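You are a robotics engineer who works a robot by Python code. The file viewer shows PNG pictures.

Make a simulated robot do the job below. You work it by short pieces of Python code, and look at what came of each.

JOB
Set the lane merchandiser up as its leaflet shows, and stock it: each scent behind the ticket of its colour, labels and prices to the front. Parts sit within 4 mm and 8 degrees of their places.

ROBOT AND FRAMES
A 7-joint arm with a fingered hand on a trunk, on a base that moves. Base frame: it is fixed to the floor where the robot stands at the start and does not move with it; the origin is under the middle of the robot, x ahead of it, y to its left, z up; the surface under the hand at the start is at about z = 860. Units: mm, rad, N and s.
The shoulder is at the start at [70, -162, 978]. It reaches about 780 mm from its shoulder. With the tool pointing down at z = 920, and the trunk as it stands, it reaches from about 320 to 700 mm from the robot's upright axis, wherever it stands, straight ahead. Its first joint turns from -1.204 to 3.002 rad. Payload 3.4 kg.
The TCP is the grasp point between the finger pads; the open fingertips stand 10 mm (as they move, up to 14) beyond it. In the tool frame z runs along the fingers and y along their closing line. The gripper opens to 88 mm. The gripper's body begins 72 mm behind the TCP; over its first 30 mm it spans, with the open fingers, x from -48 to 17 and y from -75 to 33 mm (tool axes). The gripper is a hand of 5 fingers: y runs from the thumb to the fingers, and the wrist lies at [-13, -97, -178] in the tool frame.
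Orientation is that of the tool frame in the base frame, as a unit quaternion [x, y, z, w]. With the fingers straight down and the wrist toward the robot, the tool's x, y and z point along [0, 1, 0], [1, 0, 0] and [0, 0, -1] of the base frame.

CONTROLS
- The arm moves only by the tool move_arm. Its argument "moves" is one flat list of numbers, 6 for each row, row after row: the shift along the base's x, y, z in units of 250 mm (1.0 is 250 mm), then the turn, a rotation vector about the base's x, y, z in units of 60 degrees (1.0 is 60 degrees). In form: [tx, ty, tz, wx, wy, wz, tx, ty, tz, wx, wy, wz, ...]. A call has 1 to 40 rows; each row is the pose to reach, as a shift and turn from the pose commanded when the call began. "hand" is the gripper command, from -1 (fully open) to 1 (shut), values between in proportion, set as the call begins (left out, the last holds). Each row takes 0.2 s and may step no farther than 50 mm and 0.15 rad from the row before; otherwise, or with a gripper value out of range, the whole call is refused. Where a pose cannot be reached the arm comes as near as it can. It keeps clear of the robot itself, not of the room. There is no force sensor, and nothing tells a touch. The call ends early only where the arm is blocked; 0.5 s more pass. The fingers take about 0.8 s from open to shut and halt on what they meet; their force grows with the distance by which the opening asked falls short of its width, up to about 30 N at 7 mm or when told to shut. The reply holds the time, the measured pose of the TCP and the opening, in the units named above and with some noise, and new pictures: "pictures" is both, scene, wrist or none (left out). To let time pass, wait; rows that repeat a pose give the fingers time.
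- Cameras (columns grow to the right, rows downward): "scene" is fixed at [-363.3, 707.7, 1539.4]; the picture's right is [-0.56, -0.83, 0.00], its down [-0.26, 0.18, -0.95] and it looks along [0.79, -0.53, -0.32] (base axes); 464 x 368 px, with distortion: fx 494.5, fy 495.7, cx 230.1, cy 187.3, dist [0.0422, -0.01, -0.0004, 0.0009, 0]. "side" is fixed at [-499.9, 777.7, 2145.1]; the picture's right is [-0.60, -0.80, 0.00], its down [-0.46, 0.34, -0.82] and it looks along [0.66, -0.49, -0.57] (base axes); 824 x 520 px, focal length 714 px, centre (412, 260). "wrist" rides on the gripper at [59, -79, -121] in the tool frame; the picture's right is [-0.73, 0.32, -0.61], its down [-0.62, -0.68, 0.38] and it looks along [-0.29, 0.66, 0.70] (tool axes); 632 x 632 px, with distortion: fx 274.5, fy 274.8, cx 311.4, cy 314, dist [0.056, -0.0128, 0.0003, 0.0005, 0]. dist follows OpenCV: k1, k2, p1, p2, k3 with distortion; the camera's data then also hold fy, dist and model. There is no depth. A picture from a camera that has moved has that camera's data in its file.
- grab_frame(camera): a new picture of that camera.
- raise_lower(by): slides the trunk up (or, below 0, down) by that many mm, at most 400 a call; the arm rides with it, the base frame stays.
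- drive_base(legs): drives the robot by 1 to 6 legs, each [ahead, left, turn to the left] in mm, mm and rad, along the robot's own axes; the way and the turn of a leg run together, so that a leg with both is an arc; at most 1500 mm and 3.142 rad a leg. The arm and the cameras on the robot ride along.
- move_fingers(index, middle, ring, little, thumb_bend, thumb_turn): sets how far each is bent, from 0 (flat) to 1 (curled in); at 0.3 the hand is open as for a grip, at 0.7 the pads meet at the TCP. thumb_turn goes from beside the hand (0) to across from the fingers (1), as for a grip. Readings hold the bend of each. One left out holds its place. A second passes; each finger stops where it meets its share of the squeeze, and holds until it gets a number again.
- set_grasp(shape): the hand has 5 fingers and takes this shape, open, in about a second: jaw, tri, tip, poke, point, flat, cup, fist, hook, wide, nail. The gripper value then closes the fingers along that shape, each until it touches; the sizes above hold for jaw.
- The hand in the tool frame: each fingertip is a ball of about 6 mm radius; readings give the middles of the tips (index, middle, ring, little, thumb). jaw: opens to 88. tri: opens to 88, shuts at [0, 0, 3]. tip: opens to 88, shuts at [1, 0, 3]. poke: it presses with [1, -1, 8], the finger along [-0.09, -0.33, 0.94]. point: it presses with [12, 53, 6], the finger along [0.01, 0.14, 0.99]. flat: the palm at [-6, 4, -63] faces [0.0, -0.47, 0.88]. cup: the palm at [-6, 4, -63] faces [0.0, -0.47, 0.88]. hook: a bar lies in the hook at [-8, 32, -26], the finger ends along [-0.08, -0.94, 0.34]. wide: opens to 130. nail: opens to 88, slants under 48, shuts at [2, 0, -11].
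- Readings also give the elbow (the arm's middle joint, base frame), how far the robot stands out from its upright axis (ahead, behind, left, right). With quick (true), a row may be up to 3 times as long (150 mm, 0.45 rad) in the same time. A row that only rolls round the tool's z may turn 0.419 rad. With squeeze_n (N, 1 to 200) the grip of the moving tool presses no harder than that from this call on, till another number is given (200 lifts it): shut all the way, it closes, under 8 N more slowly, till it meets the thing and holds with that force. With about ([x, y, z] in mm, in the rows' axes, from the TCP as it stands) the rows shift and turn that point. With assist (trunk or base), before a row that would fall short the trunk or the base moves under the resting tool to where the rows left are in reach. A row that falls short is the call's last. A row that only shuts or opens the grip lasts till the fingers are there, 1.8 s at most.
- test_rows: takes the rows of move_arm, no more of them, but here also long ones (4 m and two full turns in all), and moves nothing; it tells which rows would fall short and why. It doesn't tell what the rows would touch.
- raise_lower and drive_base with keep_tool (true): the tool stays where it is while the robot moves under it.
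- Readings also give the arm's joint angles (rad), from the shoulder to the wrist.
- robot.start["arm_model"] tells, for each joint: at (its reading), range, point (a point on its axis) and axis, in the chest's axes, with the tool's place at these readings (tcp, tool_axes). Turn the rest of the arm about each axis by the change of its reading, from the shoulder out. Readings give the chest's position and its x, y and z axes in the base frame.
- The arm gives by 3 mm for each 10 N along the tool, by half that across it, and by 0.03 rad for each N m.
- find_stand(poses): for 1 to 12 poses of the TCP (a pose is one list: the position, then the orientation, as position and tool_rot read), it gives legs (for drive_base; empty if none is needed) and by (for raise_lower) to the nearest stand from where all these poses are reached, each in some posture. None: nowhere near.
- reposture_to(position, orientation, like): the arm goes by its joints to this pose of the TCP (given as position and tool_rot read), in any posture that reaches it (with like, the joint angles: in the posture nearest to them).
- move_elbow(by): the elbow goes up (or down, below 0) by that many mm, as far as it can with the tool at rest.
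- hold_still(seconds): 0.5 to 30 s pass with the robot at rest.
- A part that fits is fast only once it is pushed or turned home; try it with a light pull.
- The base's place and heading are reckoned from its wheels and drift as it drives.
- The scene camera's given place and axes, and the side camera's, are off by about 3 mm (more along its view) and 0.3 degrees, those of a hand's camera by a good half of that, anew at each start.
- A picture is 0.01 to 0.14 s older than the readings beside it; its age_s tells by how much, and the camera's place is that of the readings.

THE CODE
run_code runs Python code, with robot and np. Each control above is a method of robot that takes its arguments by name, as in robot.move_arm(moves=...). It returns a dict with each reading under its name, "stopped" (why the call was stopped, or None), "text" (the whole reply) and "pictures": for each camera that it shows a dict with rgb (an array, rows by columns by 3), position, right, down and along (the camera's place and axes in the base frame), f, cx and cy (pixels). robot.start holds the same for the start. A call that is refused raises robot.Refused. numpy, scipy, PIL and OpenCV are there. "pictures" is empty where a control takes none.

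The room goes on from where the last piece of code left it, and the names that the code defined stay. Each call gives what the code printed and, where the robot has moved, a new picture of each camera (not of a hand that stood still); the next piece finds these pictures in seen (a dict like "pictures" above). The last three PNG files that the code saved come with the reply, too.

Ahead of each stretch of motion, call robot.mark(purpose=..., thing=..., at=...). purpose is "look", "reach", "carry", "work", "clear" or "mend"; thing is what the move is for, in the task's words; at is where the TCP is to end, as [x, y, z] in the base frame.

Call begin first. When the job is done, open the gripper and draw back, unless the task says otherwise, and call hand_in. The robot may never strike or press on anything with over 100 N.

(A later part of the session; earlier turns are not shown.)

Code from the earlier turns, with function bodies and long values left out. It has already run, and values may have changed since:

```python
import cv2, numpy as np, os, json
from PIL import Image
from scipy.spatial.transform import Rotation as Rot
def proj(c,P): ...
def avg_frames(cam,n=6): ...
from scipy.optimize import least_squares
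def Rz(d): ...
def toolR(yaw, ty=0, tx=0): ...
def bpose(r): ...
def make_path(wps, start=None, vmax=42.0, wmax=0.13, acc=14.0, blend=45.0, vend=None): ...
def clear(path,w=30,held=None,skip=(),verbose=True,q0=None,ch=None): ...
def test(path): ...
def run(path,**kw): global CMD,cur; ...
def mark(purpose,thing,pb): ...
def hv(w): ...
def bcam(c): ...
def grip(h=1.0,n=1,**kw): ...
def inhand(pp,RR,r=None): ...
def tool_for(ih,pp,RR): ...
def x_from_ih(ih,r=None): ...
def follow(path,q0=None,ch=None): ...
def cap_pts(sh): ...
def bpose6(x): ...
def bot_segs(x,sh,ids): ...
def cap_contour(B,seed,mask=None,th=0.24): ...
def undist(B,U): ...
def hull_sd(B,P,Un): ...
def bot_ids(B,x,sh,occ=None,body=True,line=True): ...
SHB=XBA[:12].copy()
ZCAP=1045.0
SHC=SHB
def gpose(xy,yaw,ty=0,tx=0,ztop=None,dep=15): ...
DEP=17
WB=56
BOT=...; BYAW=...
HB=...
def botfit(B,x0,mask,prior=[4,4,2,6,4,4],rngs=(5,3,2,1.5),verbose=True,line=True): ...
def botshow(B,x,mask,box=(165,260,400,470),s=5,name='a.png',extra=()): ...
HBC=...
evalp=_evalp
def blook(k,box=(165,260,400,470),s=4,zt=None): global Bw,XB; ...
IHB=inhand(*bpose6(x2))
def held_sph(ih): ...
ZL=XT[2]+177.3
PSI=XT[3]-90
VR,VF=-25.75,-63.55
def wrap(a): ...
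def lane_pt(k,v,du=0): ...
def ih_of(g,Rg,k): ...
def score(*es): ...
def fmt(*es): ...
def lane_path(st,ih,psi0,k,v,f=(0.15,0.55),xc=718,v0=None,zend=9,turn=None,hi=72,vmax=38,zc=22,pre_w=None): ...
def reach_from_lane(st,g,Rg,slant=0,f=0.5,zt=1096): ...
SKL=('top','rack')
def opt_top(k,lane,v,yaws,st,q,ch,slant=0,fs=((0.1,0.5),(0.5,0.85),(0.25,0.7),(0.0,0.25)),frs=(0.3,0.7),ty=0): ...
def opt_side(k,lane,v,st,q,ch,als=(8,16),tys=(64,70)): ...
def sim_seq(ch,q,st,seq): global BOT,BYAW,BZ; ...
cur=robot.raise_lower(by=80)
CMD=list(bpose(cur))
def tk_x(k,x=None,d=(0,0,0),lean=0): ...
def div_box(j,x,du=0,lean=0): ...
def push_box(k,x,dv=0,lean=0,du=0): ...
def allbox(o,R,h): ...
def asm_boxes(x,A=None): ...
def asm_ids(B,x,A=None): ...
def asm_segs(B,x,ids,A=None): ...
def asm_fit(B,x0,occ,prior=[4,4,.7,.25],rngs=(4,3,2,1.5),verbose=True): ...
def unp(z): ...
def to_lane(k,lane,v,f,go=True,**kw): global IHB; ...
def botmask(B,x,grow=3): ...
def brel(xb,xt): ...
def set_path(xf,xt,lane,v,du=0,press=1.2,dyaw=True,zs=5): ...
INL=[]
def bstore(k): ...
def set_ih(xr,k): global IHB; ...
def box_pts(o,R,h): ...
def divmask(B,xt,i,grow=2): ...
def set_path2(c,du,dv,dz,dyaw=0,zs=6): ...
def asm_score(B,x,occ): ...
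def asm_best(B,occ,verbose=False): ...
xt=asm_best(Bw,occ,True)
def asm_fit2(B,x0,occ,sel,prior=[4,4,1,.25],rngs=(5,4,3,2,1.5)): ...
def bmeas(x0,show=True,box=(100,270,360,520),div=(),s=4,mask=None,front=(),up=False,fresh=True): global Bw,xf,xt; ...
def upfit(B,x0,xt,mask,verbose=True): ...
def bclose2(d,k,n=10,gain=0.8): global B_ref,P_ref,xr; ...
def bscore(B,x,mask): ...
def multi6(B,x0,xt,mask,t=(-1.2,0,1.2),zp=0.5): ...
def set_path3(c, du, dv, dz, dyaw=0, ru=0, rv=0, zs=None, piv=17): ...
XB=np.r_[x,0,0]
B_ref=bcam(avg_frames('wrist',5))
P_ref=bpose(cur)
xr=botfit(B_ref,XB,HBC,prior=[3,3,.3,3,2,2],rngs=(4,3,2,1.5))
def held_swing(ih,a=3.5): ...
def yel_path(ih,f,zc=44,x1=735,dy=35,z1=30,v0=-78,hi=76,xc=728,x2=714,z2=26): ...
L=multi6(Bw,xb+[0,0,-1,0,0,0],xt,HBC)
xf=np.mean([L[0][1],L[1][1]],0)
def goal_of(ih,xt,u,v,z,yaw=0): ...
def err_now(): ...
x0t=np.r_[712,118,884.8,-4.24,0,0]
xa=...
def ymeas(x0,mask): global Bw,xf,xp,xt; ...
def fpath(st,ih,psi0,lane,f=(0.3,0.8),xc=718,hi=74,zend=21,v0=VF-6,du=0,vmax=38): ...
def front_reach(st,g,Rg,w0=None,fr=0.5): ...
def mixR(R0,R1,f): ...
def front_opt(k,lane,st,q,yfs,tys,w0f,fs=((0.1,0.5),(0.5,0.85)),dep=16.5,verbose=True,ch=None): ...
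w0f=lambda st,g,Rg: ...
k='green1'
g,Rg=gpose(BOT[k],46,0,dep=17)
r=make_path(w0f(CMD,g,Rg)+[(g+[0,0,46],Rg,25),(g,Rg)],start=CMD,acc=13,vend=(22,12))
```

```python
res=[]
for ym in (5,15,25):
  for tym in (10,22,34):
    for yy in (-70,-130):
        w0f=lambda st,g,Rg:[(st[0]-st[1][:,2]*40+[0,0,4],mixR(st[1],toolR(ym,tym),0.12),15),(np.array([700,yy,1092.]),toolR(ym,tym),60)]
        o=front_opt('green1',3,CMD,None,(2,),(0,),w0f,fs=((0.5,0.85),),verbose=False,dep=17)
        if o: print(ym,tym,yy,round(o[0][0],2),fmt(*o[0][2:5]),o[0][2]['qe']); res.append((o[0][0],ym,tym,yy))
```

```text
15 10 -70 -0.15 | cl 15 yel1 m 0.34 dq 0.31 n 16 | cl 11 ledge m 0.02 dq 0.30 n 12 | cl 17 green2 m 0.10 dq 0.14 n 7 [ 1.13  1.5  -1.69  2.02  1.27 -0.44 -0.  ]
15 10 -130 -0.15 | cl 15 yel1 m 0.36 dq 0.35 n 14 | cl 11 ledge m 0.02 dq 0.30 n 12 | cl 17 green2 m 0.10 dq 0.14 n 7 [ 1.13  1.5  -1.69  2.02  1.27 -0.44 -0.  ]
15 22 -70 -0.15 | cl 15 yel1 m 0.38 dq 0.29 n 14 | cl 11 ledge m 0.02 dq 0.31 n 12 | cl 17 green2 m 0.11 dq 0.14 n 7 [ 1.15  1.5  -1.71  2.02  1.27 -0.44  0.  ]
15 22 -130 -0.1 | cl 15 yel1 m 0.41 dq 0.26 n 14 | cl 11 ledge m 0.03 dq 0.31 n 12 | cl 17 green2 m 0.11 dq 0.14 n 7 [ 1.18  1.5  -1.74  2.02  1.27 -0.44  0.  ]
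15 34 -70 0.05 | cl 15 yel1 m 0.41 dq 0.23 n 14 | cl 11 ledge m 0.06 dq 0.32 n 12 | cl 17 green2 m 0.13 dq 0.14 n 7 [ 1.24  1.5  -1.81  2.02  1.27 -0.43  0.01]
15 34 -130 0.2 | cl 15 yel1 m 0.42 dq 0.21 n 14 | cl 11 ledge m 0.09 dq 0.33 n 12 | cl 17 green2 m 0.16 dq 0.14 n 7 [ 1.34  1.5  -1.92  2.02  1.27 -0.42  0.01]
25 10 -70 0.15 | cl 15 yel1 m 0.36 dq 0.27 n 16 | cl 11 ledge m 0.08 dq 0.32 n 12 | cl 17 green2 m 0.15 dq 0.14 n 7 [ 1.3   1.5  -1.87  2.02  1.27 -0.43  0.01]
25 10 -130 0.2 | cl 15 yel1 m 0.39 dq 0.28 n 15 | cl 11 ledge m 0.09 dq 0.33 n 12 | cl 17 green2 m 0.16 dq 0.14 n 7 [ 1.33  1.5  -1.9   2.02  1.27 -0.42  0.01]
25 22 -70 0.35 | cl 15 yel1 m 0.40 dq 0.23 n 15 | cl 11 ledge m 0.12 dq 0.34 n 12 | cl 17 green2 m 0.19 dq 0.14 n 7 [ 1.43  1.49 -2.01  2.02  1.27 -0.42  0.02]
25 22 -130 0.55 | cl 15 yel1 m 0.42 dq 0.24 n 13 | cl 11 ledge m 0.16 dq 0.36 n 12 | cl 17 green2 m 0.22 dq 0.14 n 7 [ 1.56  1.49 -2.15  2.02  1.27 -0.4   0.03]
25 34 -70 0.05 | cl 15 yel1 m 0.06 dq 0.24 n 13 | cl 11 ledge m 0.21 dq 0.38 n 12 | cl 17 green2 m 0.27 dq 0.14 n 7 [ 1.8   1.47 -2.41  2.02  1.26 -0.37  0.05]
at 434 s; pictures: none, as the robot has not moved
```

```python
mkw=lambda ym,tym,yy: (lambda st,g,Rg:[(st[0]-st[1][:,2]*40+[0,0,4],mixR(st[1],toolR(ym,tym),0.12),15),(np.array([700,yy,1092.]),toolR(ym,tym),60)])
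for ym,tym,yy in ((22,26,-120),):
    o=front_opt('green1',3,CMD,None,(6,12,18),(0,10,20),mkw(ym,tym,yy),fs=((0.1,0.3),(0.1,0.5),(0.3,0.7)),dep=17)
print()
o2=front_opt('yel1',2,CMD,None,(10,16,22),(0,12,24),mkw(20,32,-100),fs=((0.1,0.5),),dep=17)
```

```text
0.7 (6, 48, 0, (0.3, 0.7)) | cl 13 yel1 m 0.44 dq 0.24 n 14 | cl 9 ledge m 0.22 dq 0.34 n 12 | cl 16 green2 m 0.24 dq 0.14 n 7
0.5 (12, 54, 0, (0.1, 0.3)) | cl 10 yel1 m 0.48 dq 0.27 n 14 | cl 7 ledge m 0.37 dq 0.31 n 12 | cl 13 green2 m 0.36 dq 0.14 n 7
0.5 (18, 60, 0, (0.1, 0.3)) | cl 7 yel1 m 0.52 dq 0.29 n 15 | cl 9 ledge m 0.47 dq 0.32 n 12 | cl 10 green2 m 0.45 dq 0.13 n 7
0.4 (6, 48, 0, (0.1, 0.5)) | cl 13 yel1 m 0.44 dq 0.24 n 14 | cl 6 ledge m 0.25 dq 0.31 n 12 | cl 16 green2 m 0.25 dq 0.13 n 7
0.4 (12, 54, 0, (0.3, 0.7)) | cl 10 yel1 m 0.48 dq 0.27 n 14 | cl 6 ledge m 0.30 dq 0.38 n 12 | cl 13 green2 m 0.32 dq 0.13 n 7
0.3 (6, 48, 0, (0.1, 0.3)) | cl 13 yel1 m 0.44 dq 0.24 n 14 | cl 5 ledge m 0.27 dq 0.29 n 12 | cl 16 green2 m 0.26 dq 0.14 n 7
0.3 (12, 54, 0, (0.1, 0.5)) | cl 10 yel1 m 0.48 dq 0.27 n 14 | cl 5 ledge m 0.34 dq 0.36 n 12 | cl 13 green2 m 0.34 dq 0.12 n 7
0.3 (18, 60, 0, (0.1, 0.5)) | cl 7 yel1 m 0.52 dq 0.29 n 15 | cl 5 ledge m 0.44 dq 0.41 n 12 | cl 10 green2 m 0.44 dq 0.12 n 7

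0.9 (10, 12, 12, (0.1, 0.5)) | cl 11 green1 m 0.26 dq 0.13 n 11 | cl 20 div2 m 0.30 dq 0.11 n 9 | cl 13 yel2 m 0.29 dq 0.09 n 7
0.8 (16, 18, 12, (0.1, 0.5)) | cl 11 green1 m 0.30 dq 0.13 n 11 | cl 16 ledge m 0.35 dq 0.11 n 9 | cl 10 yel2 m 0.39 dq 0.08 n 7
0.7 (16, 18, 0, (0.1, 0.5)) | cl 21 green1 m 0.20 dq 0.13 n 12 | cl 20 div2 m 0.19 dq 0.11 n 9 | cl 10 yel2 m 0.19 dq 0.09 n 7
0.5 (22, 24, 0, (0.1, 0.5)) | cl 22 green1 m 0.23 dq 0.13 n 12 | cl 19 ledge m 0.27 dq 0.11 n 9 | cl 7 yel2 m 0.26 dq 0.08 n 7
0.5 (22, 24, 12, (0.1, 0.5)) | cl 12 green1 m 0.34 dq 0.13 n 11 | cl 12 ledge m 0.39 dq 0.13 n 9 | cl 7 yel2 m 0.48 dq 0.09 n 7
0.3 (10, 12, 0, (0.1, 0.5)) | cl 21 green1 m 0.18 dq 0.14 n 12 | cl 20 div2 m 0.11 dq 0.11 n 9 | cl 13 yel2 m 0.12 dq 0.09 n 7
0.2 (22, 24, 24, (0.1, 0.5)) | cl 4 green1 m 0.46 dq 0.22 n 11 | cl 12 ledge m 0.51 dq 0.28 n 9 | cl 8 yel2 m 0.73 dq 0.08 n 7
0.0 (16, 18, 24, (0.1, 0.5)) | cl 2 green1 m 0.41 dq 0.14 n 11 | cl 13 ledge m 0.46 dq 0.20 n 9 | cl 11 yel2 m 0.61 dq 0.08 n 7
at 434 s; pictures: none, as the robot has not moved
```

```python
r=o2[0][5]; clear(r,51,None,('top','yel1'))
for (p,R),f in zip(r,follow(r)): print(p.round(),np.round(f[0],2),round(f[1],2),f[2].round())
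if test(r):
    mark('reach','Lemon bottle',r[-1][0]); run(r,hand=hv(WB)); d=blook('yel1')
```

```text
rows 14 clear: hand-yel2 5@0, hand-green2 10@0, hand-green1 11@13, hand-purp2 26@0, hand-ledge 33@5, hand-leaf 55@5
  min margin 0.26, max dq 0.13 q end [ 1.21  1.36 -1.83  2.2   0.48 -0.67  1.4 ] elbow [ 434. -488. 1323.]
[ 753.   81. 1048.] [ 0.74  0.51 -1.17  1.44  0.64 -0.15  1.58] 0.91 [ 517. -301. 1161.]
[ 754.   63. 1057.] [ 0.79  0.58 -1.22  1.49  0.67 -0.17  1.58] 0.98 [ 523. -319. 1177.]
[ 750.   35. 1066.] [ 0.88  0.69 -1.32  1.58  0.73 -0.2   1.57] 0.93 [ 529. -347. 1204.]
[ 738.    4. 1072.] [ 0.99  0.8  -1.44  1.69  0.79 -0.25  1.52] 0.83 [ 531. -374. 1236.]
[ 727.  -27. 1078.] [ 1.12  0.9  -1.57  1.78  0.88 -0.29  1.43] 0.73 [ 529. -397. 1268.]
[ 715.  -59. 1084.] [ 1.25  0.98 -1.69  1.86  0.97 -0.34  1.31] 0.65 [ 523. -416. 1297.]
[ 701.  -94. 1088.] [ 1.33  1.07 -1.76  1.95  1.01 -0.42  1.21] 0.56 [ 509. -436. 1317.]
[ 685. -132. 1087.] [ 1.36  1.18 -1.77  2.05  0.96 -0.53  1.19] 0.46 [ 486. -457. 1327.]
[ 668. -169. 1083.] [ 1.35  1.28 -1.78  2.15  0.85 -0.62  1.22] 0.36 [ 460. -475. 1332.]
[ 651. -204. 1079.] [ 1.34  1.38 -1.79  2.23  0.75 -0.7   1.24] 0.28 [ 434. -489. 1337.]
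[ 642. -222. 1064.] [ 1.3   1.41 -1.81  2.25  0.63 -0.72  1.29] 0.26 [ 424. -494. 1335.]
[ 641. -223. 1050.] [ 1.26  1.39 -1.82  2.23  0.56 -0.7   1.34] 0.28 [ 427. -492. 1330.]
[ 641. -222. 1038.] [ 1.23  1.37 -1.83  2.21  0.51 -0.68  1.37] 0.3 [ 431. -490. 1326.]
[ 640. -221. 1031.] [ 1.21  1.36 -1.83  2.2   0.48 -0.67  1.4 ] 0.32 [ 434. -488. 1323.]
  test: every row is in reach
t 438.1 stop None b [ 639.4 -222.1 1030.6] err [-1.  -0.7 -0.3] [-0.14 -0.1   0.14] w 55.3 q [ 1.13  1.36 -1.75  2.2   0.48 -0.69  1.38] el [ 430. -490. 1324.] ch 1366.0
cap [ 640.7 -220.7 1045. ] 0.48
fit [ 640.35 -220.25 1045.02  -91.69] sd [0.11 0.04 0.28 0.32] n 156 med 0.18
grip point in tool [ 1.   1.3 -0.2]
at 438 s; pictures: scene, wrist, side, a.png
```

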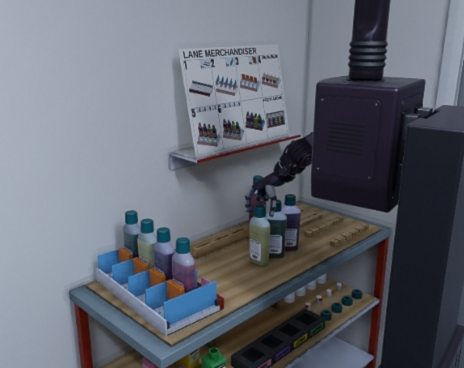

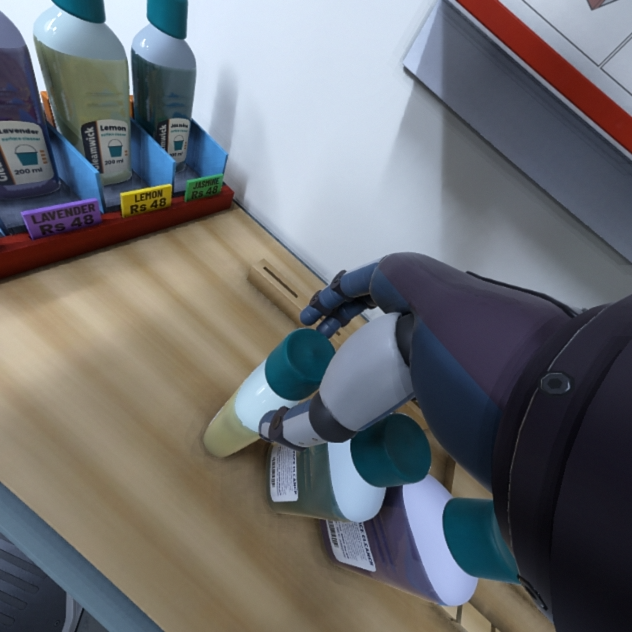

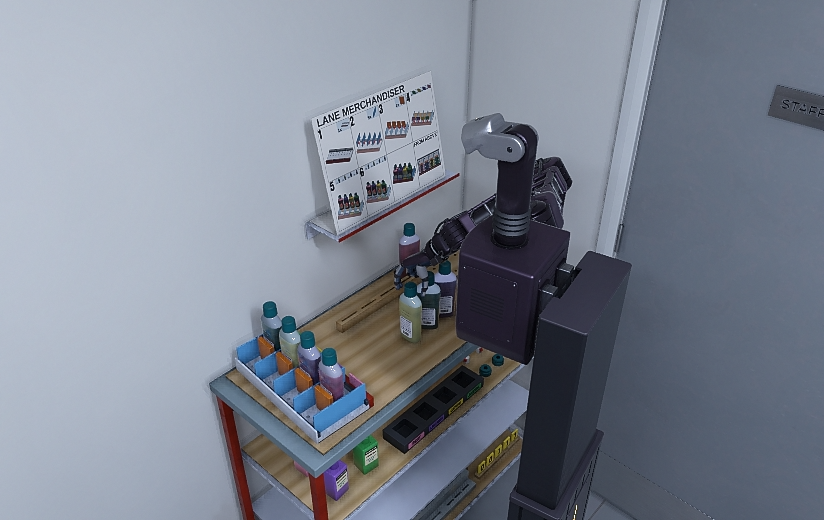

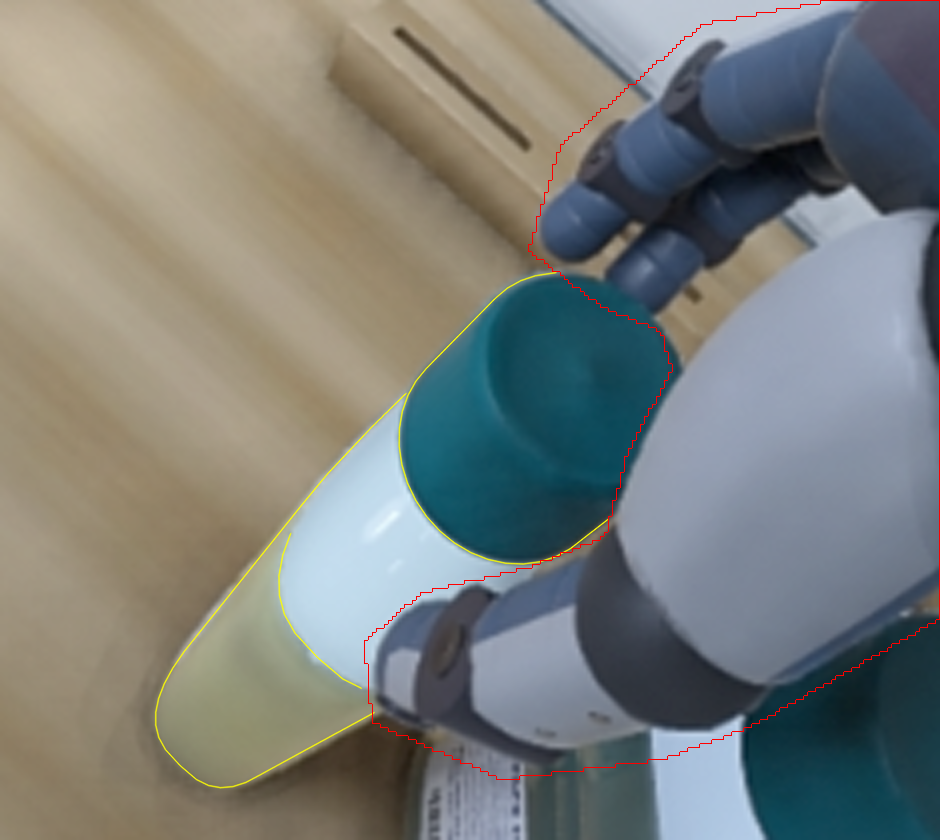

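```python
def bgrip(k,n=10,box=(165,260,400,470)):
    global B_ref,P_ref,xr
    grip(1.0,squeeze_n=n); B_ref=bcam(avg_frames('wrist',4)); P_ref=bpose(cur)
    x=upfit(B_ref,XB,np.r_[0,0,ZCAP-SHB[7],0,0,0],HBC,verbose=False); xr=botfit(B_ref,x,HBC,prior=[3,3,.1,3,1,1],rngs=(2.5,2,1.5,1.2)); print(XB.round(1),xr.round(1)); botshow(B_ref,xr,HBC,box=box,s=3,name='g.png'); set_ih(xr,k)
    return 22<cur['grip_width']<34 and np.abs(xr[:2]-XB[:2]).max()<4
if bgrip('yel1'):
    if to_lane('yel1',2,VF,(0.1,0.5),zend=22):
        Bw=bcam(avg_frames('wrist',5)); xb=x_from_ih(IHB); botshow(Bw,xb,HBC,box=(60,220,400,560),s=3)
```

```text
t 440.0 stop None b [ 639.6 -222.2 1031.8] err [-0.8 -0.9  0.9] [-0.14 -0.1   0.14] w 25.8 q [ 1.13  1.36 -1.75  2.2   0.48 -0.69  1.38] el [ 432. -489. 1322.] ch 1366.0
  tips [[6.6, 18.7, 3.7], [-7.0, 17.7, 3.7], [-20.8, -6.6, -50.2], [-29.5, -6.7, -54.6], [0.0, -23.0, 3.1]] [0.59, 0.58, 0.98, 0.99, 0.56, 1.0]
fit [ 639.72 -221.55 1045.7   -89.43    0.39    0.41] sd [0.06 0.05 0.06 0.31 0.04 0.05] n 156 med 0.18
[ 640.3 -220.2 1045.   -91.7    0.     0. ] [ 639.7 -221.6 1045.7  -89.4    0.4    0.4]
| cl 23 ledge m 0.27 dq 0.11 n 8 | cl 16 yel2 m 0.22 dq 0.11 n 7
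rows 17 clear: held-div3 3@14, held-div2 3@14, held-yel2 7@14, held-tyel 8@14, held-rail 9@16, hand-green1 13@0
  min margin 0.22, max dq 0.11 q end [ 1.34  0.44 -1.67  1.68  0.69 -1.11  1.59] elbow [ 596. -267. 1295.]
  test: every row is in reach
t 444.4 stop None b [ 744.2   44.1 1072.6] err [-0.6 -0.4  0.6] [-0.33  0.08  0.14] w 25.4 q [ 1.35  0.44 -1.68  1.69  0.7  -1.12  1.59] el [ 596. -266. 1300.] ch 1365.0
[[6.8, 16.9, 2.6], [-8.2, 17.8, 3.3], [-21.1, -3.8, -55.0], [-30.4, -5.4, -58.9], [-0.5, -22.6, 2.4]]
at 444 s; pictures: scene, wrist, side, g.png, a.png
```

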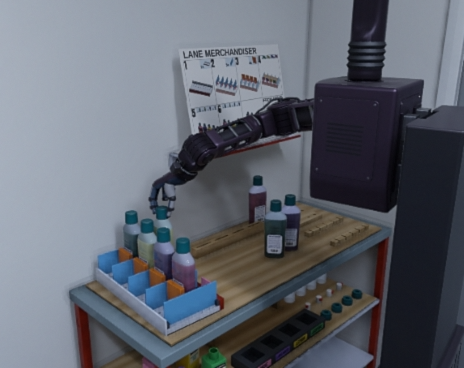

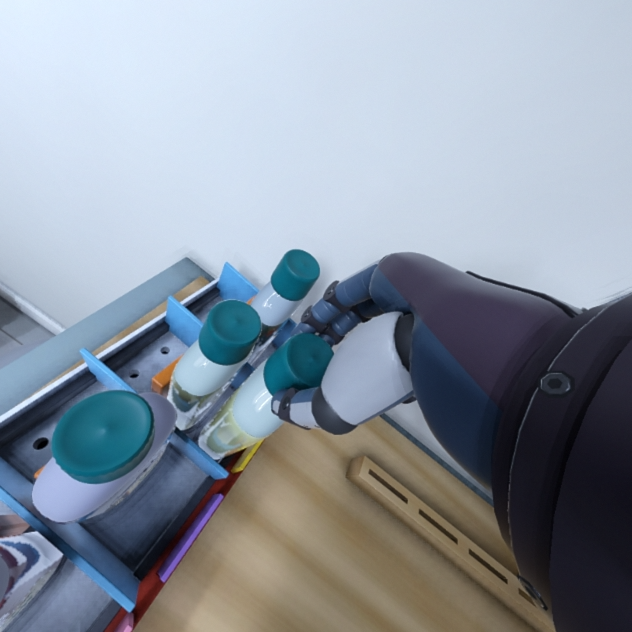

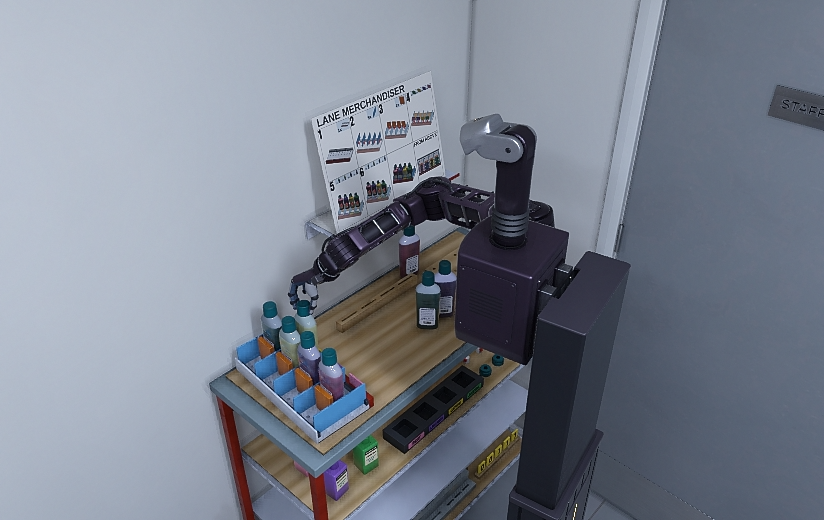

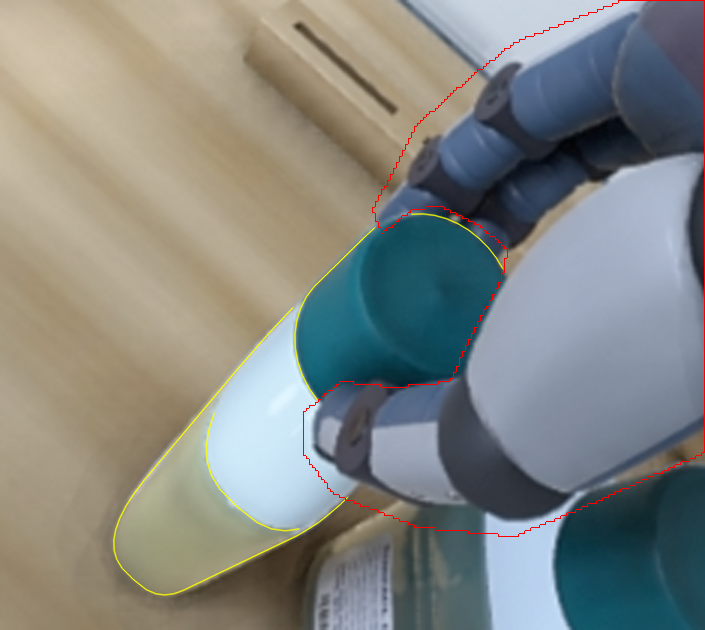

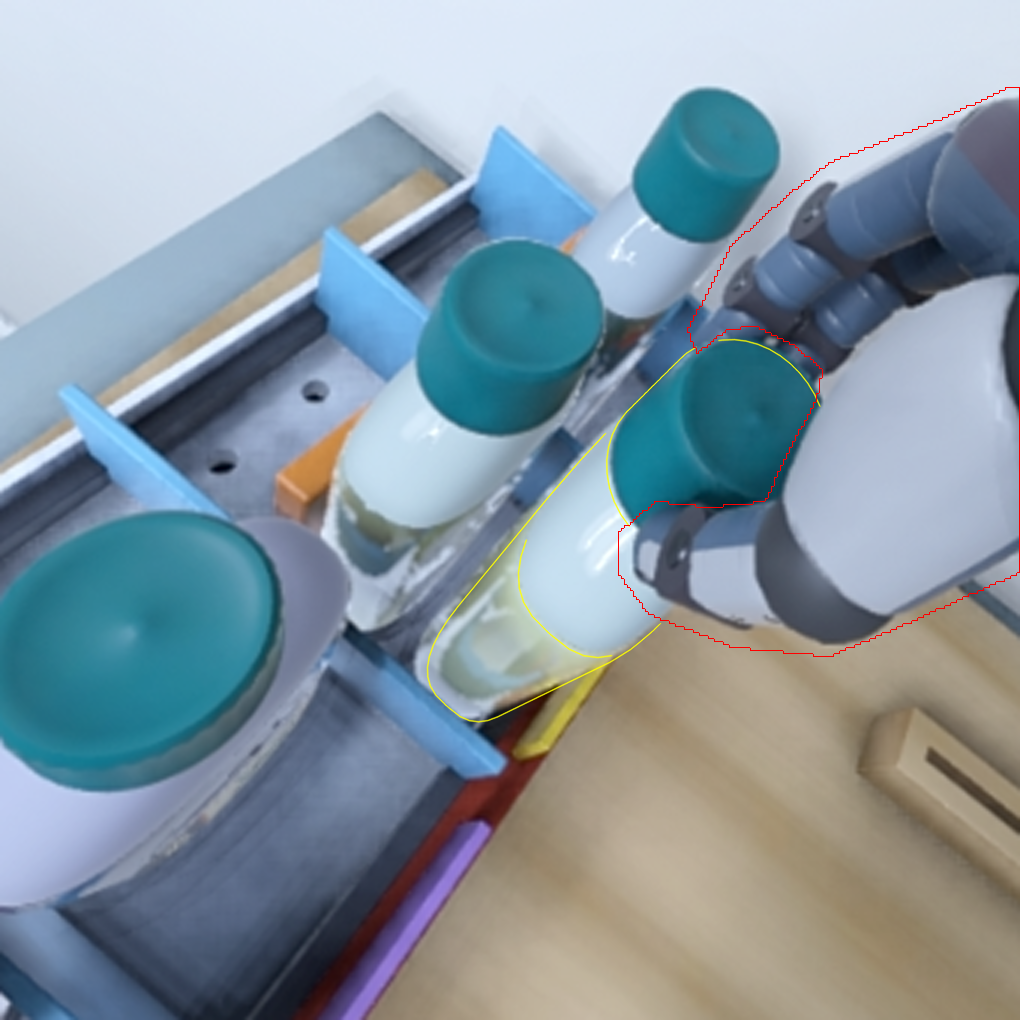

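```python
def occ_inl(B,skip=()):
    m=np.zeros(B['rgb'].shape[:2],bool)
    for k in INL:
        if k not in skip: m|=botmask(B,np.r_[BOT[k][0]+.7,BOT[k][1]+.4,ZL-1.3,BYAW[k]],2)
    return m
def fmeas(x0,lane,mask=None,others=(),box=(60,220,400,560),s=3,fresh=True,t=(-1.2,0,1.2)):
    global Bw,xt,xf,L
    mask=HBC if mask is None else mask
    if fresh: Bw=bcam(avg_frames('wrist',5))
    occ=mask|botmask(Bw,x0,4)|occ_inl(Bw)
    xa=asm_fit(Bw,x0t,occ,prior=[4,4,.1,.1]); xt=asm_fit2(Bw,xa,occ,lambda i:i>=5,prior=[4,4,.05,.05],rngs=(3,2,1.5))
    mk=mask|divmask(Bw,xa,lane,1); L=multi6(Bw,x0,xt,mk,t=t); xf=L[0][1]
    print('all ',[np.round(a,1) for a in brel(xf,xa)])
    ex=asm_segs(Bw,xt,[i for i in asm_ids(Bw,xt) if i[0]>=5]); ex=[e for e in ex if not any(occ[int(np.clip(u[1],0,631)),int(np.clip(u[0],0,631))] for u in proj(Bw,np.array(e)))]
    for k,fr in others:
        m2=mask|botmask(Bw,xf,1)
        for j in fr: m2=m2|(divmask(Bw,xa,j,1) if isinstance(j,int) else botmask(Bw,np.r_[BOT[j][0]+.7,BOT[j][1]+.4,ZL-1.3,BYAW[j]],2))
        print(k,end=' '); xo=upfit(Bw,np.r_[BOT[k][0]+.7,BOT[k][1]+.4,0,BYAW[k]],xt,m2); ex+=list(bot_segs(xo,SHB,bot_ids(Bw,xo,SHB,m2)))
    botshow(Bw,xf,mk,box=box,s=s,extra=ex)
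fmeas(xb+[0,0,-1,0,0,0],2,others=(('yel2',(2,'purp2')),('purp2',()),('green2',(3,'yel2'))),fresh=False,box=(30,220,370,600))
```

```text
fit [713.49 118.02 884.05  -4.14] sd [0.03 0.06 0.19 0.03] n 205 med 0.23
fit [713.55 118.17 884.05  -3.92] sd [0.12 0.05 0.03 0.05] n 74 med 0.08
85 [ 743.5   44.1 1088.7  -97.7   -0.6    0.8] cap [ 34.9 -71.8 204.7] base [ 33.1 -69.3  27.5] yaw -3.7
85 [ 743.4   44.3 1088.7  -97.2   -0.5    0.8] cap [ 34.8 -71.6 204.7] base [ 33.3 -69.2  27.4] yaw -3.3
82 [ 742.9   43.9 1088.8  -94.9    1.6    1.6] cap [ 34.4 -72.1 204.8] base [ 39.4 -67.4  27.7] yaw -1.0
74 [ 744.7   44.4 1087.2  -96.2   -0.1    0.1] cap [ 36.1 -71.5 203.2] base [ 35.9 -71.1  25.9] yaw -2.3
73 [ 743.4   44.9 1088.3  -97.7    1.4   -0.7] cap [ 34.8 -71.1 204.3] base [ 39.  -73.7  27.1] yaw -3.8
58 [ 747.    44.8 1085.5  -97.3   -4.1   -1.6] cap [ 38.4 -71.  201.4] base [ 25.3 -75.3  24.7] yaw -3.4
57 [ 742.    45.4 1090.  -101.4    1.2   -2.2] cap [ 33.4 -70.7 206. ] base [ 36.1 -77.8  28.9] yaw -7.5
all  [array([ 35.2, -71.5, 204.7]), array([ 33.4, -69. ,  27.5]), np.float64(-3.5)]
yel2 [(124, [38.6, -25.8], -0.2), (124, [38.6, -25.8], -0.2), (123, [38.6, -25.8], -0.2), (123, [38.6, -25.8], -0.2), (123, [38.6, -25.8], -0.2), (46, [34.5, -25.6], -3.2)]
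purp2 [(165, [-36.4, -24.7], -0.9), (155, [-36.4, -24.8], 2.5), (90, [-38.6, -24.5], -1.9), (73, [-38.6, -26.3], 0.6), (65, [-39.5, -26.4], -0.7), (64, [-40.8, -24.2], -4.9)]
green2 [(127, [116.9, -25.7], 2.2), (126, [116.8, -25.7], 2.2), (119, [116.0, -25.9], 1.7), (119, [116.0, -25.9], 1.6), (119, [116.0, -25.9], 1.6), (118, [116.0, -25.9], 1.7)]
at 444 s; pictures: a.png
```

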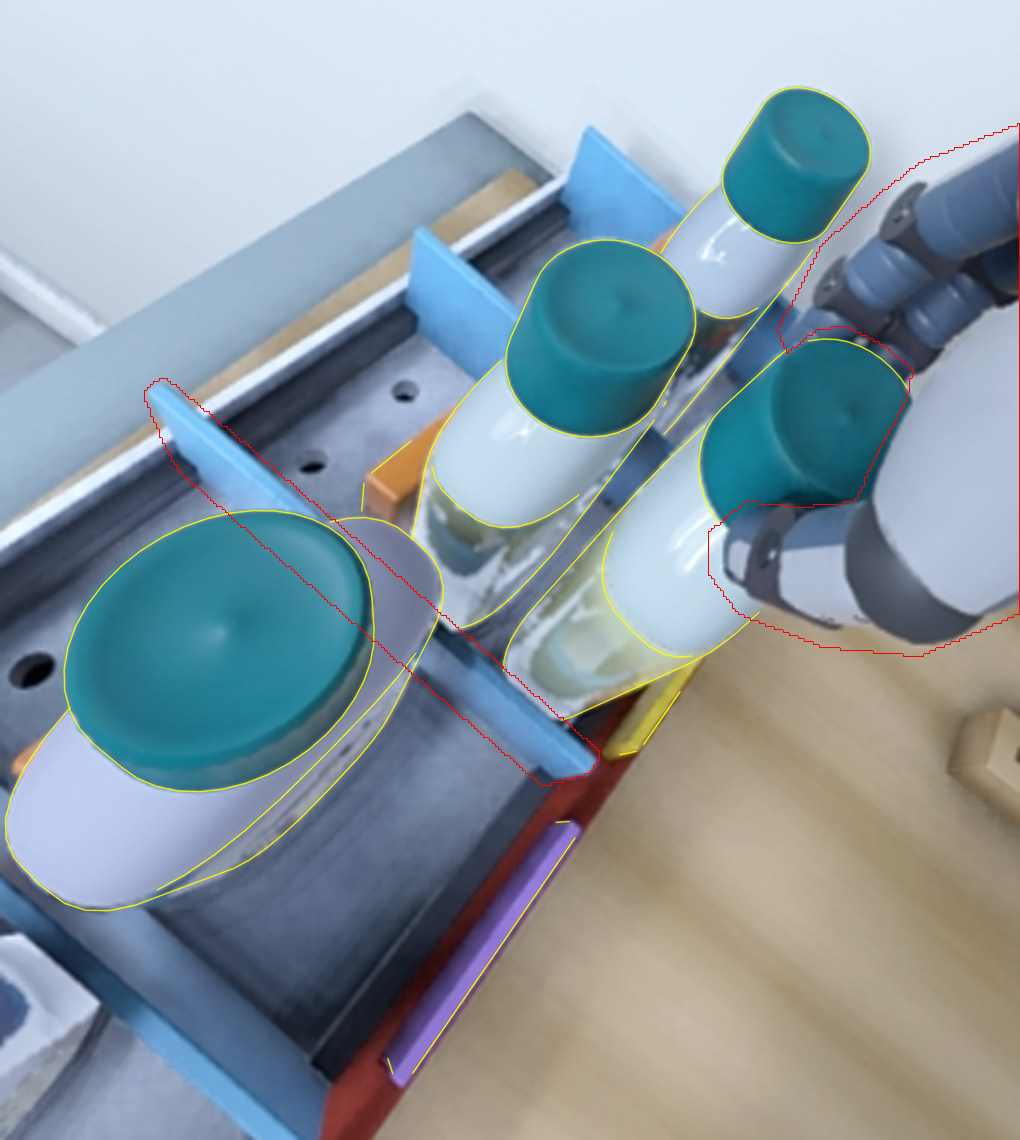

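```python
mk=HBC|divmask(Bw,xt,2,1); x_=botfit(Bw,np.r_[745,44.5,1086.2,-96.8,-1.0,1.0],mk,prior=[3,3,.02,3,2,2],rngs=(2,1.5,1.5,1.2)); print([np.round(a,1) for a in brel(x_,xt)])
xf=np.r_[745,44.5,1086.2,-96.8,-1.0,0.9]; ih=inhand(*bpose6(xf))
pth=set_path3(xf,2.6,7.8,-8.0,2.4,ru=2.8,rv=-2.0)
def pred(ih,p,xt):
    Rt_=p[1]@ih[1]; xe=np.r_[p[0]+p[1]@ih[0],Rot.from_matrix(Rt_).as_euler('ZXY',degrees=True)]; return [np.round(a,1) for a in brel(xe,xt)]
print(pred(ih,CMD,xt),pred(ih,pth[-1],xt))
run(pth); fmeas(x_from_ih(ih),2,others=(('yel2',(2,'purp2')),),box=(120,270,370,520),s=4)
```

```text
fit [ 745.63   44.04 1086.2   -93.96   -1.15    1.08] sd [0.06 0.06 0.01 0.3  0.07 0.05] n 126 med 0.2
[array([ 37.1, -71.8, 202.2]), array([ 33.5, -68.4,  25. ]), np.float64(-0.0)]
[array([ 37. , -70.9, 201.5]), array([ 34.2, -67. ,  24.3]), np.float64(-3.0)] [array([ 39.3, -62.9, 193.5]), array([ 39.5, -61.3,  16.3]), np.float64(-0.6)]
t 445.6 stop None b [ 748.6   52.9 1064.9] err [0.6 0.7 1. ] [ 0.15  0.17 -0.29] w 25.5 q [ 1.33  0.42 -1.68  1.64  0.69 -1.08  1.55] el [ 597. -254. 1295.] ch 1365.0
fit [712.93 117.02 884.78  -4.09] sd [0.03 0.04 0.07 0.03] n 220 med 0.31
fit [712.4  117.26 884.78  -3.77] sd [0.19 0.04 0.03 0.05] n 87 med 0.15
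80 [ 747.    53.2 1081.3  -89.3    0.4    0.5] cap [ 38.8 -61.6 196.5] base [ 39.9 -60.1  19.3] yaw 4.4
75 [ 749.3   51.5 1078.3  -96.4   -1.6   -0.3] cap [ 41.2 -63.2 193.5] base [ 36.2 -64.   16.4] yaw -2.7
71 [ 748.3   53.5 1079.5  -92.8    0.9   -1.6] cap [ 40.  -61.3 194.7] base [ 42.9 -66.2  17.6] yaw 0.9
68 [ 749.3   53.2 1078.5  -93.5   -0.1   -1.6] cap [ 41.1 -61.5 193.7] base [ 40.7 -66.3  16.6] yaw 0.3
67 [ 749.8   53.1 1078.1  -95.    -0.3    0.1] cap [ 41.5 -61.6 193.4] base [ 40.5 -61.4  16.1] yaw -1.2
49 [ 749.6   52.8 1078.4  -92.3   -1.2    1.5] cap [ 41.4 -61.9 193.7] base [ 37.6 -57.4  16.5] yaw 1.5
49 [ 750.    52.8 1078.   -90.2   -0.4    1.3] cap [ 41.7 -61.9 193.2] base [ 40.1 -58.   16. ] yaw 3.5
45 [ 748.6   52.9 1078.7  -90.3    1.9    1.2] cap [ 40.4 -61.8 193.9] base [ 46.  -57.7  16.8] yaw 3.4
all  [array([ 38.6, -61.2, 196.5]), array([ 39.7, -59.6,  19.3]), np.float64(4.8)]
yel2 [(102, [38.8, -26.1], -0.3), (102, [38.8, -26.1], -0.3), (101, [38.8, -26.2], -0.5), (101, [38.8, -26.1], -0.5), (101, [38.8, -26.2], -0.5), (25, [37.2, -25.1], -0.1)]
at 446 s; pictures: scene, wrist, side, a.png
```

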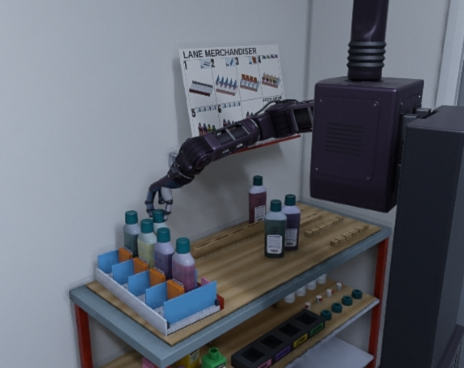

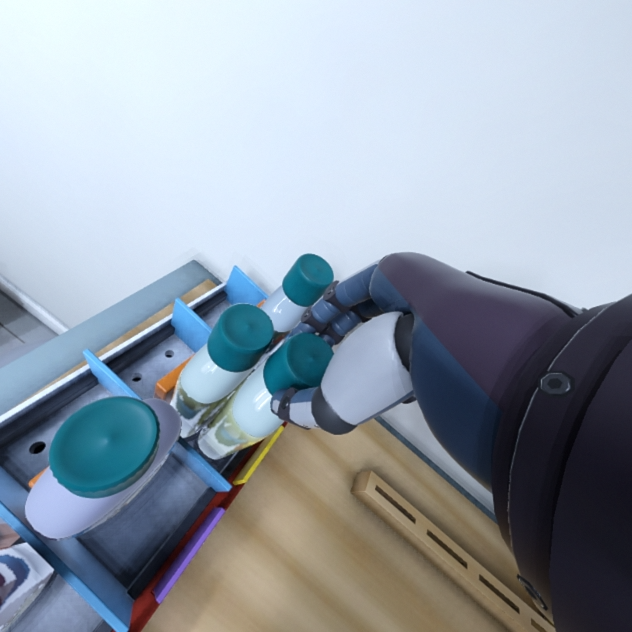

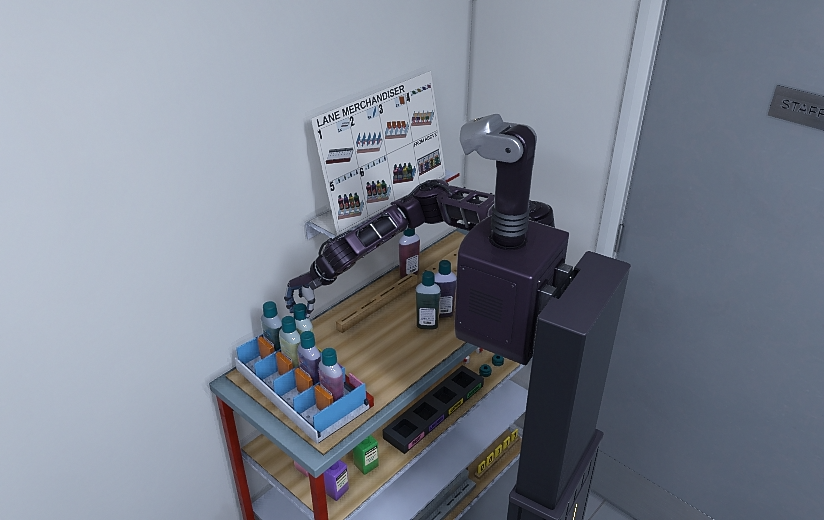

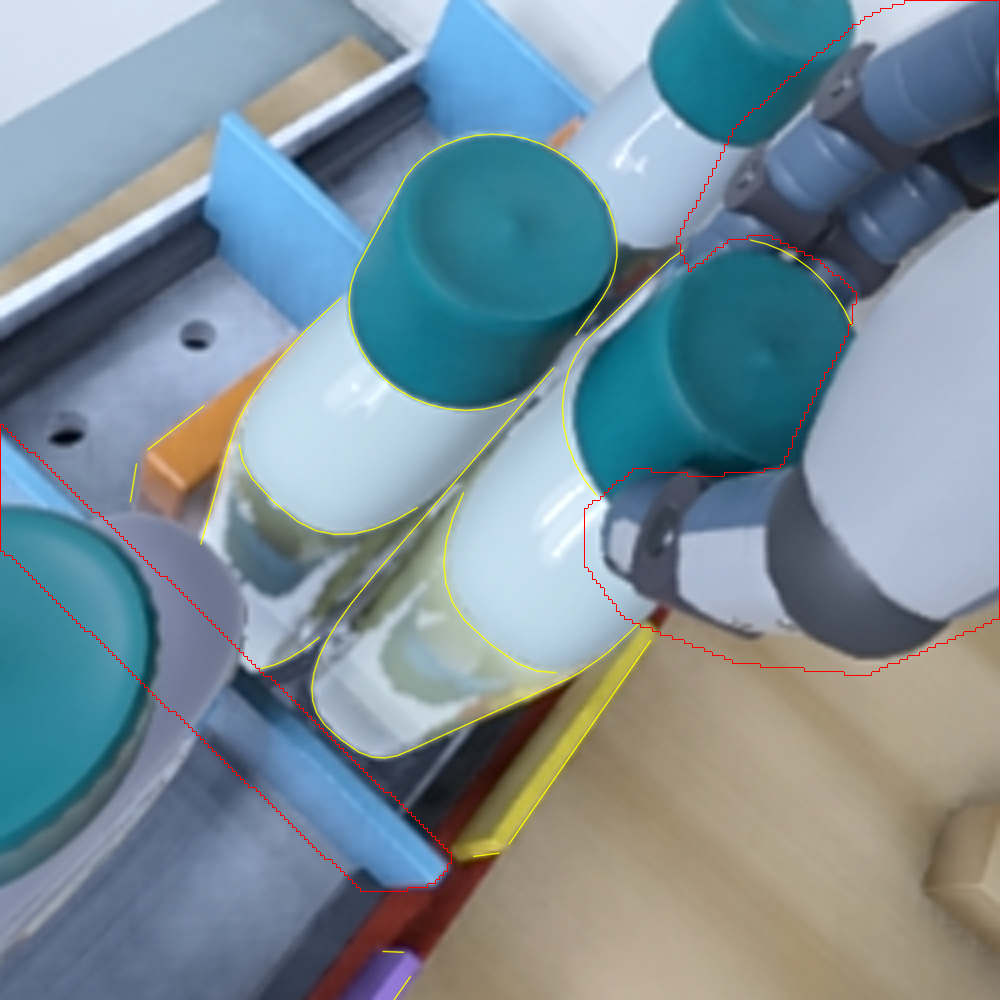

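```python
def cap_fit2(B,x0,mask):
    U=undist(B,cap_contour(B,proj(B,np.r_[x0[:2],x0[2]-12]),mask)); R=bpose6(np.r_[x0[:4],0,0])[1]
    s=least_squares(lambda x: hull_sd(B,cap_pts(SHC)+np.r_[x,x0[2]],U),np.array(x0[:2]),loss='cauchy',f_scale=0.7); return s.x,np.median(np.abs(s.fun))
def held_fit(B,x0,xt,mask,t=(-1.5,-0.5,0.5,1.5),n=3,box=(170,310,330,480),s=4):
    c,m_=cap_fit2(B,x0,mask); print('cap',c.round(1),round(m_,2)); L=[]
    for a in t:
        for b in t:
            x=botfit(B,np.r_[c,x0[2],x0[3],a,b],mask,prior=[.03,.03,.02,1,2,2],rngs=(2.5,2,1.5,1.2),verbose=False); sc=bscore(B,x,mask)
            if not any(np.abs(x-y).max()<0.4 for _,y in L): L.append((sc,x))
    L.sort(key=lambda a:-a[0])
    for sc,x in L[:5]: r=brel(x,xt); print(round(sc),x.round(1),'cap',r[0].round(1),'base',r[1].round(1),'yaw',round(r[2],1))
    Image.fromarray(np.hstack([botshow(B,x,mask,box=box,s=s,name=None) for sc,x in L[:n]])).save('a.png'); return L
mk=HBC|divmask(Bw,xt,2,1); x0=x_from_ih(ih); print(x0.round(1)); L=held_fit(Bw,x0,xt,mk)
```

```text
[ 749.1   53.3 1078.5  -94.8   -0.1    0.7]
cap [749.   51.2] 0.28
105 [ 748.8   51.2 1078.5  -92.7   -0.1    0.8] cap [ 40.6 -63.5 193.7] base [ 40.4 -61.1  16.5] yaw 1.0
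85 [ 748.8   51.2 1078.5  -96.4   -0.1    0.6] cap [ 40.7 -63.5 193.7] base [ 40.4 -61.8  16.5] yaw -2.7
82 [ 748.8   51.9 1078.5  -96.8    0.1   -1.2] cap [ 40.6 -62.9 193.7] base [ 40.8 -66.7  16.5] yaw -3.1
82 [ 749.    50.9 1078.5  -94.7   -1.6    0.9] cap [ 40.9 -63.8 193.7] base [ 36.  -61.   16.6] yaw -0.9
80 [ 748.3   51.9 1078.5  -96.6    1.2   -1.2] cap [ 40.1 -62.8 193.7] base [ 43.5 -66.6  16.6] yaw -2.8
at 446 s; pictures: a.png
```

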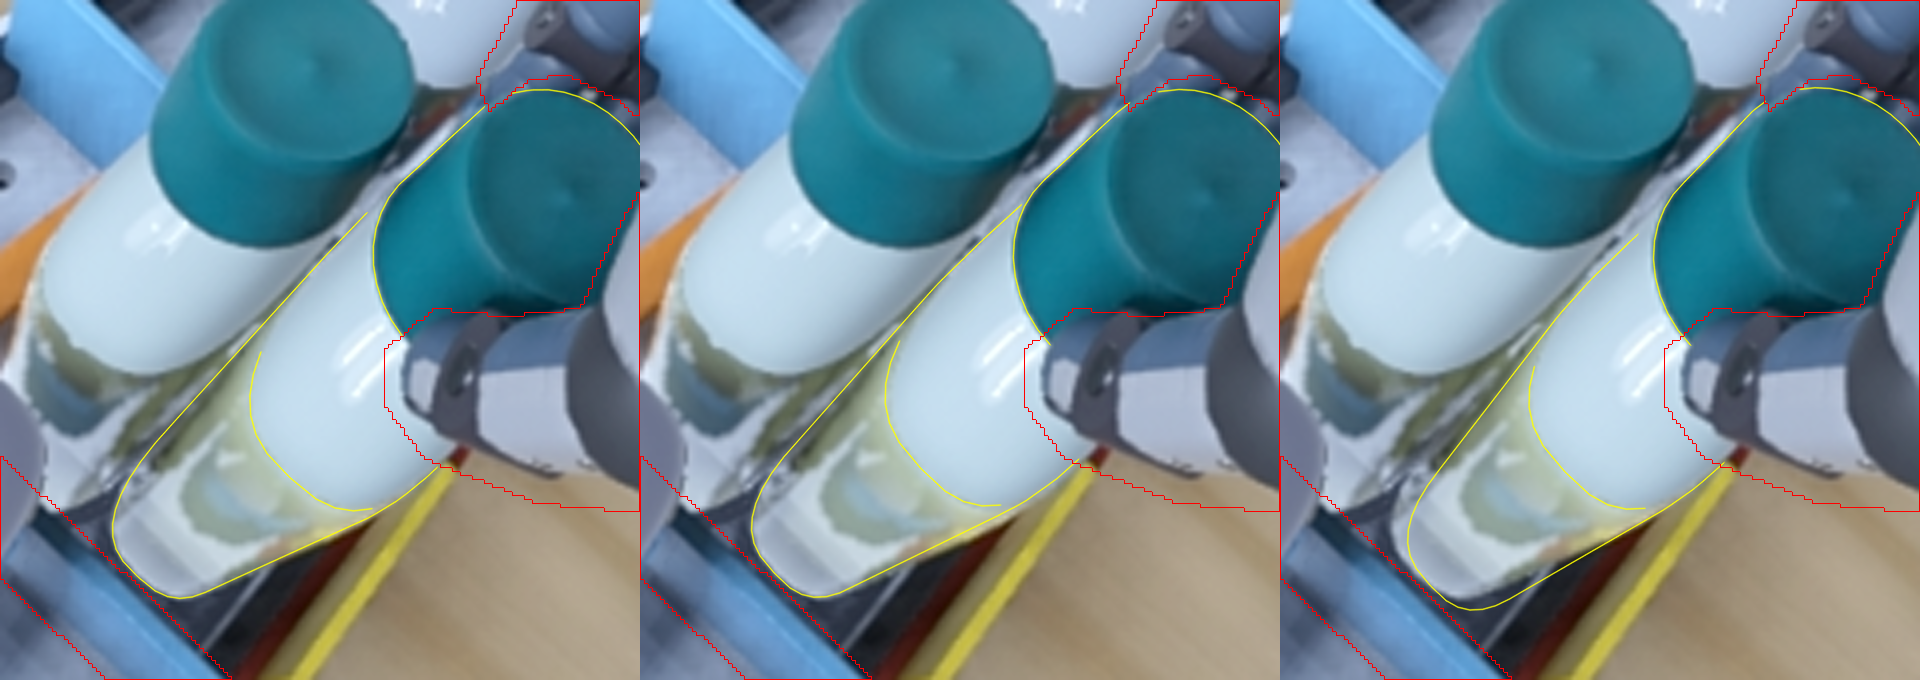

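```python
xf=L[0][1]; ih=inhand(*bpose6(xf)); pth=set_path3(xf,-1.2,-0.4,-17.4,-0.6,ru=0,rv=-1.7,zs=14); print(pred(ih,pth[-1],xt),[round(p[0][2]-CMD[0][2],1) for p in pth])
run(pth)
def fmeas(x0,lane,mask=None,others=(),fresh=True,box=(170,310,330,480),t=(-1.0,0,1.0),front=()):
    global Bw,xt,xf,L,xa
    mask=HBC if mask is None else mask
    if fresh: Bw=bcam(avg_frames('wrist',5))
    occ=mask|botmask(Bw,x0,4)|occ_inl(Bw)
    xa=asm_fit(Bw,x0t,occ,prior=[4,4,.1,.1]); xt=asm_fit2(Bw,xa,occ,lambda i:i>=5,prior=[4,4,.05,.05],rngs=(3,2,1.5))
    bm=lambda j: divmask(Bw,xa,j,1) if isinstance(j,int) else botmask(Bw,np.r_[BOT[j][0]+.7,BOT[j][1]+.4,ZL-1.3,BYAW[j]],2)
    mk=mask|bm(lane)
    for j in front: mk=mk|bm(j)
    L=held_fit(Bw,x0,xt,mk,t=t,box=box,n=2); xf=L[0][1]
    print('all ',[np.round(a,1) for a in brel(xf,xa)])
    for k,fr in others:
        m2=mask|botmask(Bw,xf,1)
        for j in fr: m2=m2|bm(j)
        print(k,end=' '); upfit(Bw,np.r_[BOT[k][0]+.7,BOT[k][1]+.4,0,BYAW[k]],xt,m2)
fmeas(x_from_ih(ih),2,others=(('yel2',(2,'purp2')),))
```

```text
[array([ 38.8, -64.4, 175.4]), array([ 39.2, -64.3,  -1.9]), np.float64(0.7)] [np.float64(-1.8), np.float64(-7.4), np.float64(-12.0), np.float64(-15.5), np.float64(-17.4)]
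t 447.4 stop None b [ 746.5   52.4 1047.9] err [-0.2  0.4  1.4] [ 0.27  0.33 -0.08] w 26.2 q [ 1.3   0.4  -1.69  1.62  0.65 -1.08  1.57] el [ 594. -254. 1283.] ch 1364.3
fit [713.56 117.44 885.2   -4.13] sd [0.03 0.05 0.14 0.02] n 221 med 0.24
fit [712.76 117.78 885.19  -3.72] sd [0.15 0.05 0.03 0.06] n 85 med 0.14
cap [747.7  51.8] 0.41
85 [ 747.1   51.4 1061.5  -94.1    0.1    0.8] cap [ 38.6 -64.  176.3] base [ 39.  -61.5  -0.9] yaw -0.4
77 [ 747.4   51.8 1061.5  -93.6   -0.5    0.2] cap [ 38.8 -63.6 176.3] base [ 37.3 -62.9  -0.9] yaw 0.2
75 [ 747.7   51.8 1061.5  -93.6   -1.     0.3] cap [ 39.1 -63.6 176.3] base [ 35.9 -62.6  -0.9] yaw 0.1
69 [ 747.7   52.4 1061.5  -97.3   -0.5   -1.5] cap [ 39.1 -62.9 176.3] base [ 37.2 -67.5  -0.9] yaw -3.6
67 [ 746.7   52.2 1061.5  -95.     1.3   -1. ] cap [ 38.1 -63.2 176.3] base [ 42.1 -66.3  -0.8] yaw -1.3
all  [array([ 38.2, -63.5, 176.3]), array([ 38.6, -61. ,  -0.9]), np.float64(0.1)]
yel2 [(113, [39.2, -26.0], 0.1), (108, [38.9, -26.0], 0.2), (108, [38.9, -26.0], 0.2), (108, [38.9, -26.0], 0.2), (33, [35.2, -27.5], 2.0), (29, [35.2, -25.3], -0.0)]
at 447 s; pictures: scene, wrist, side, a.png
```

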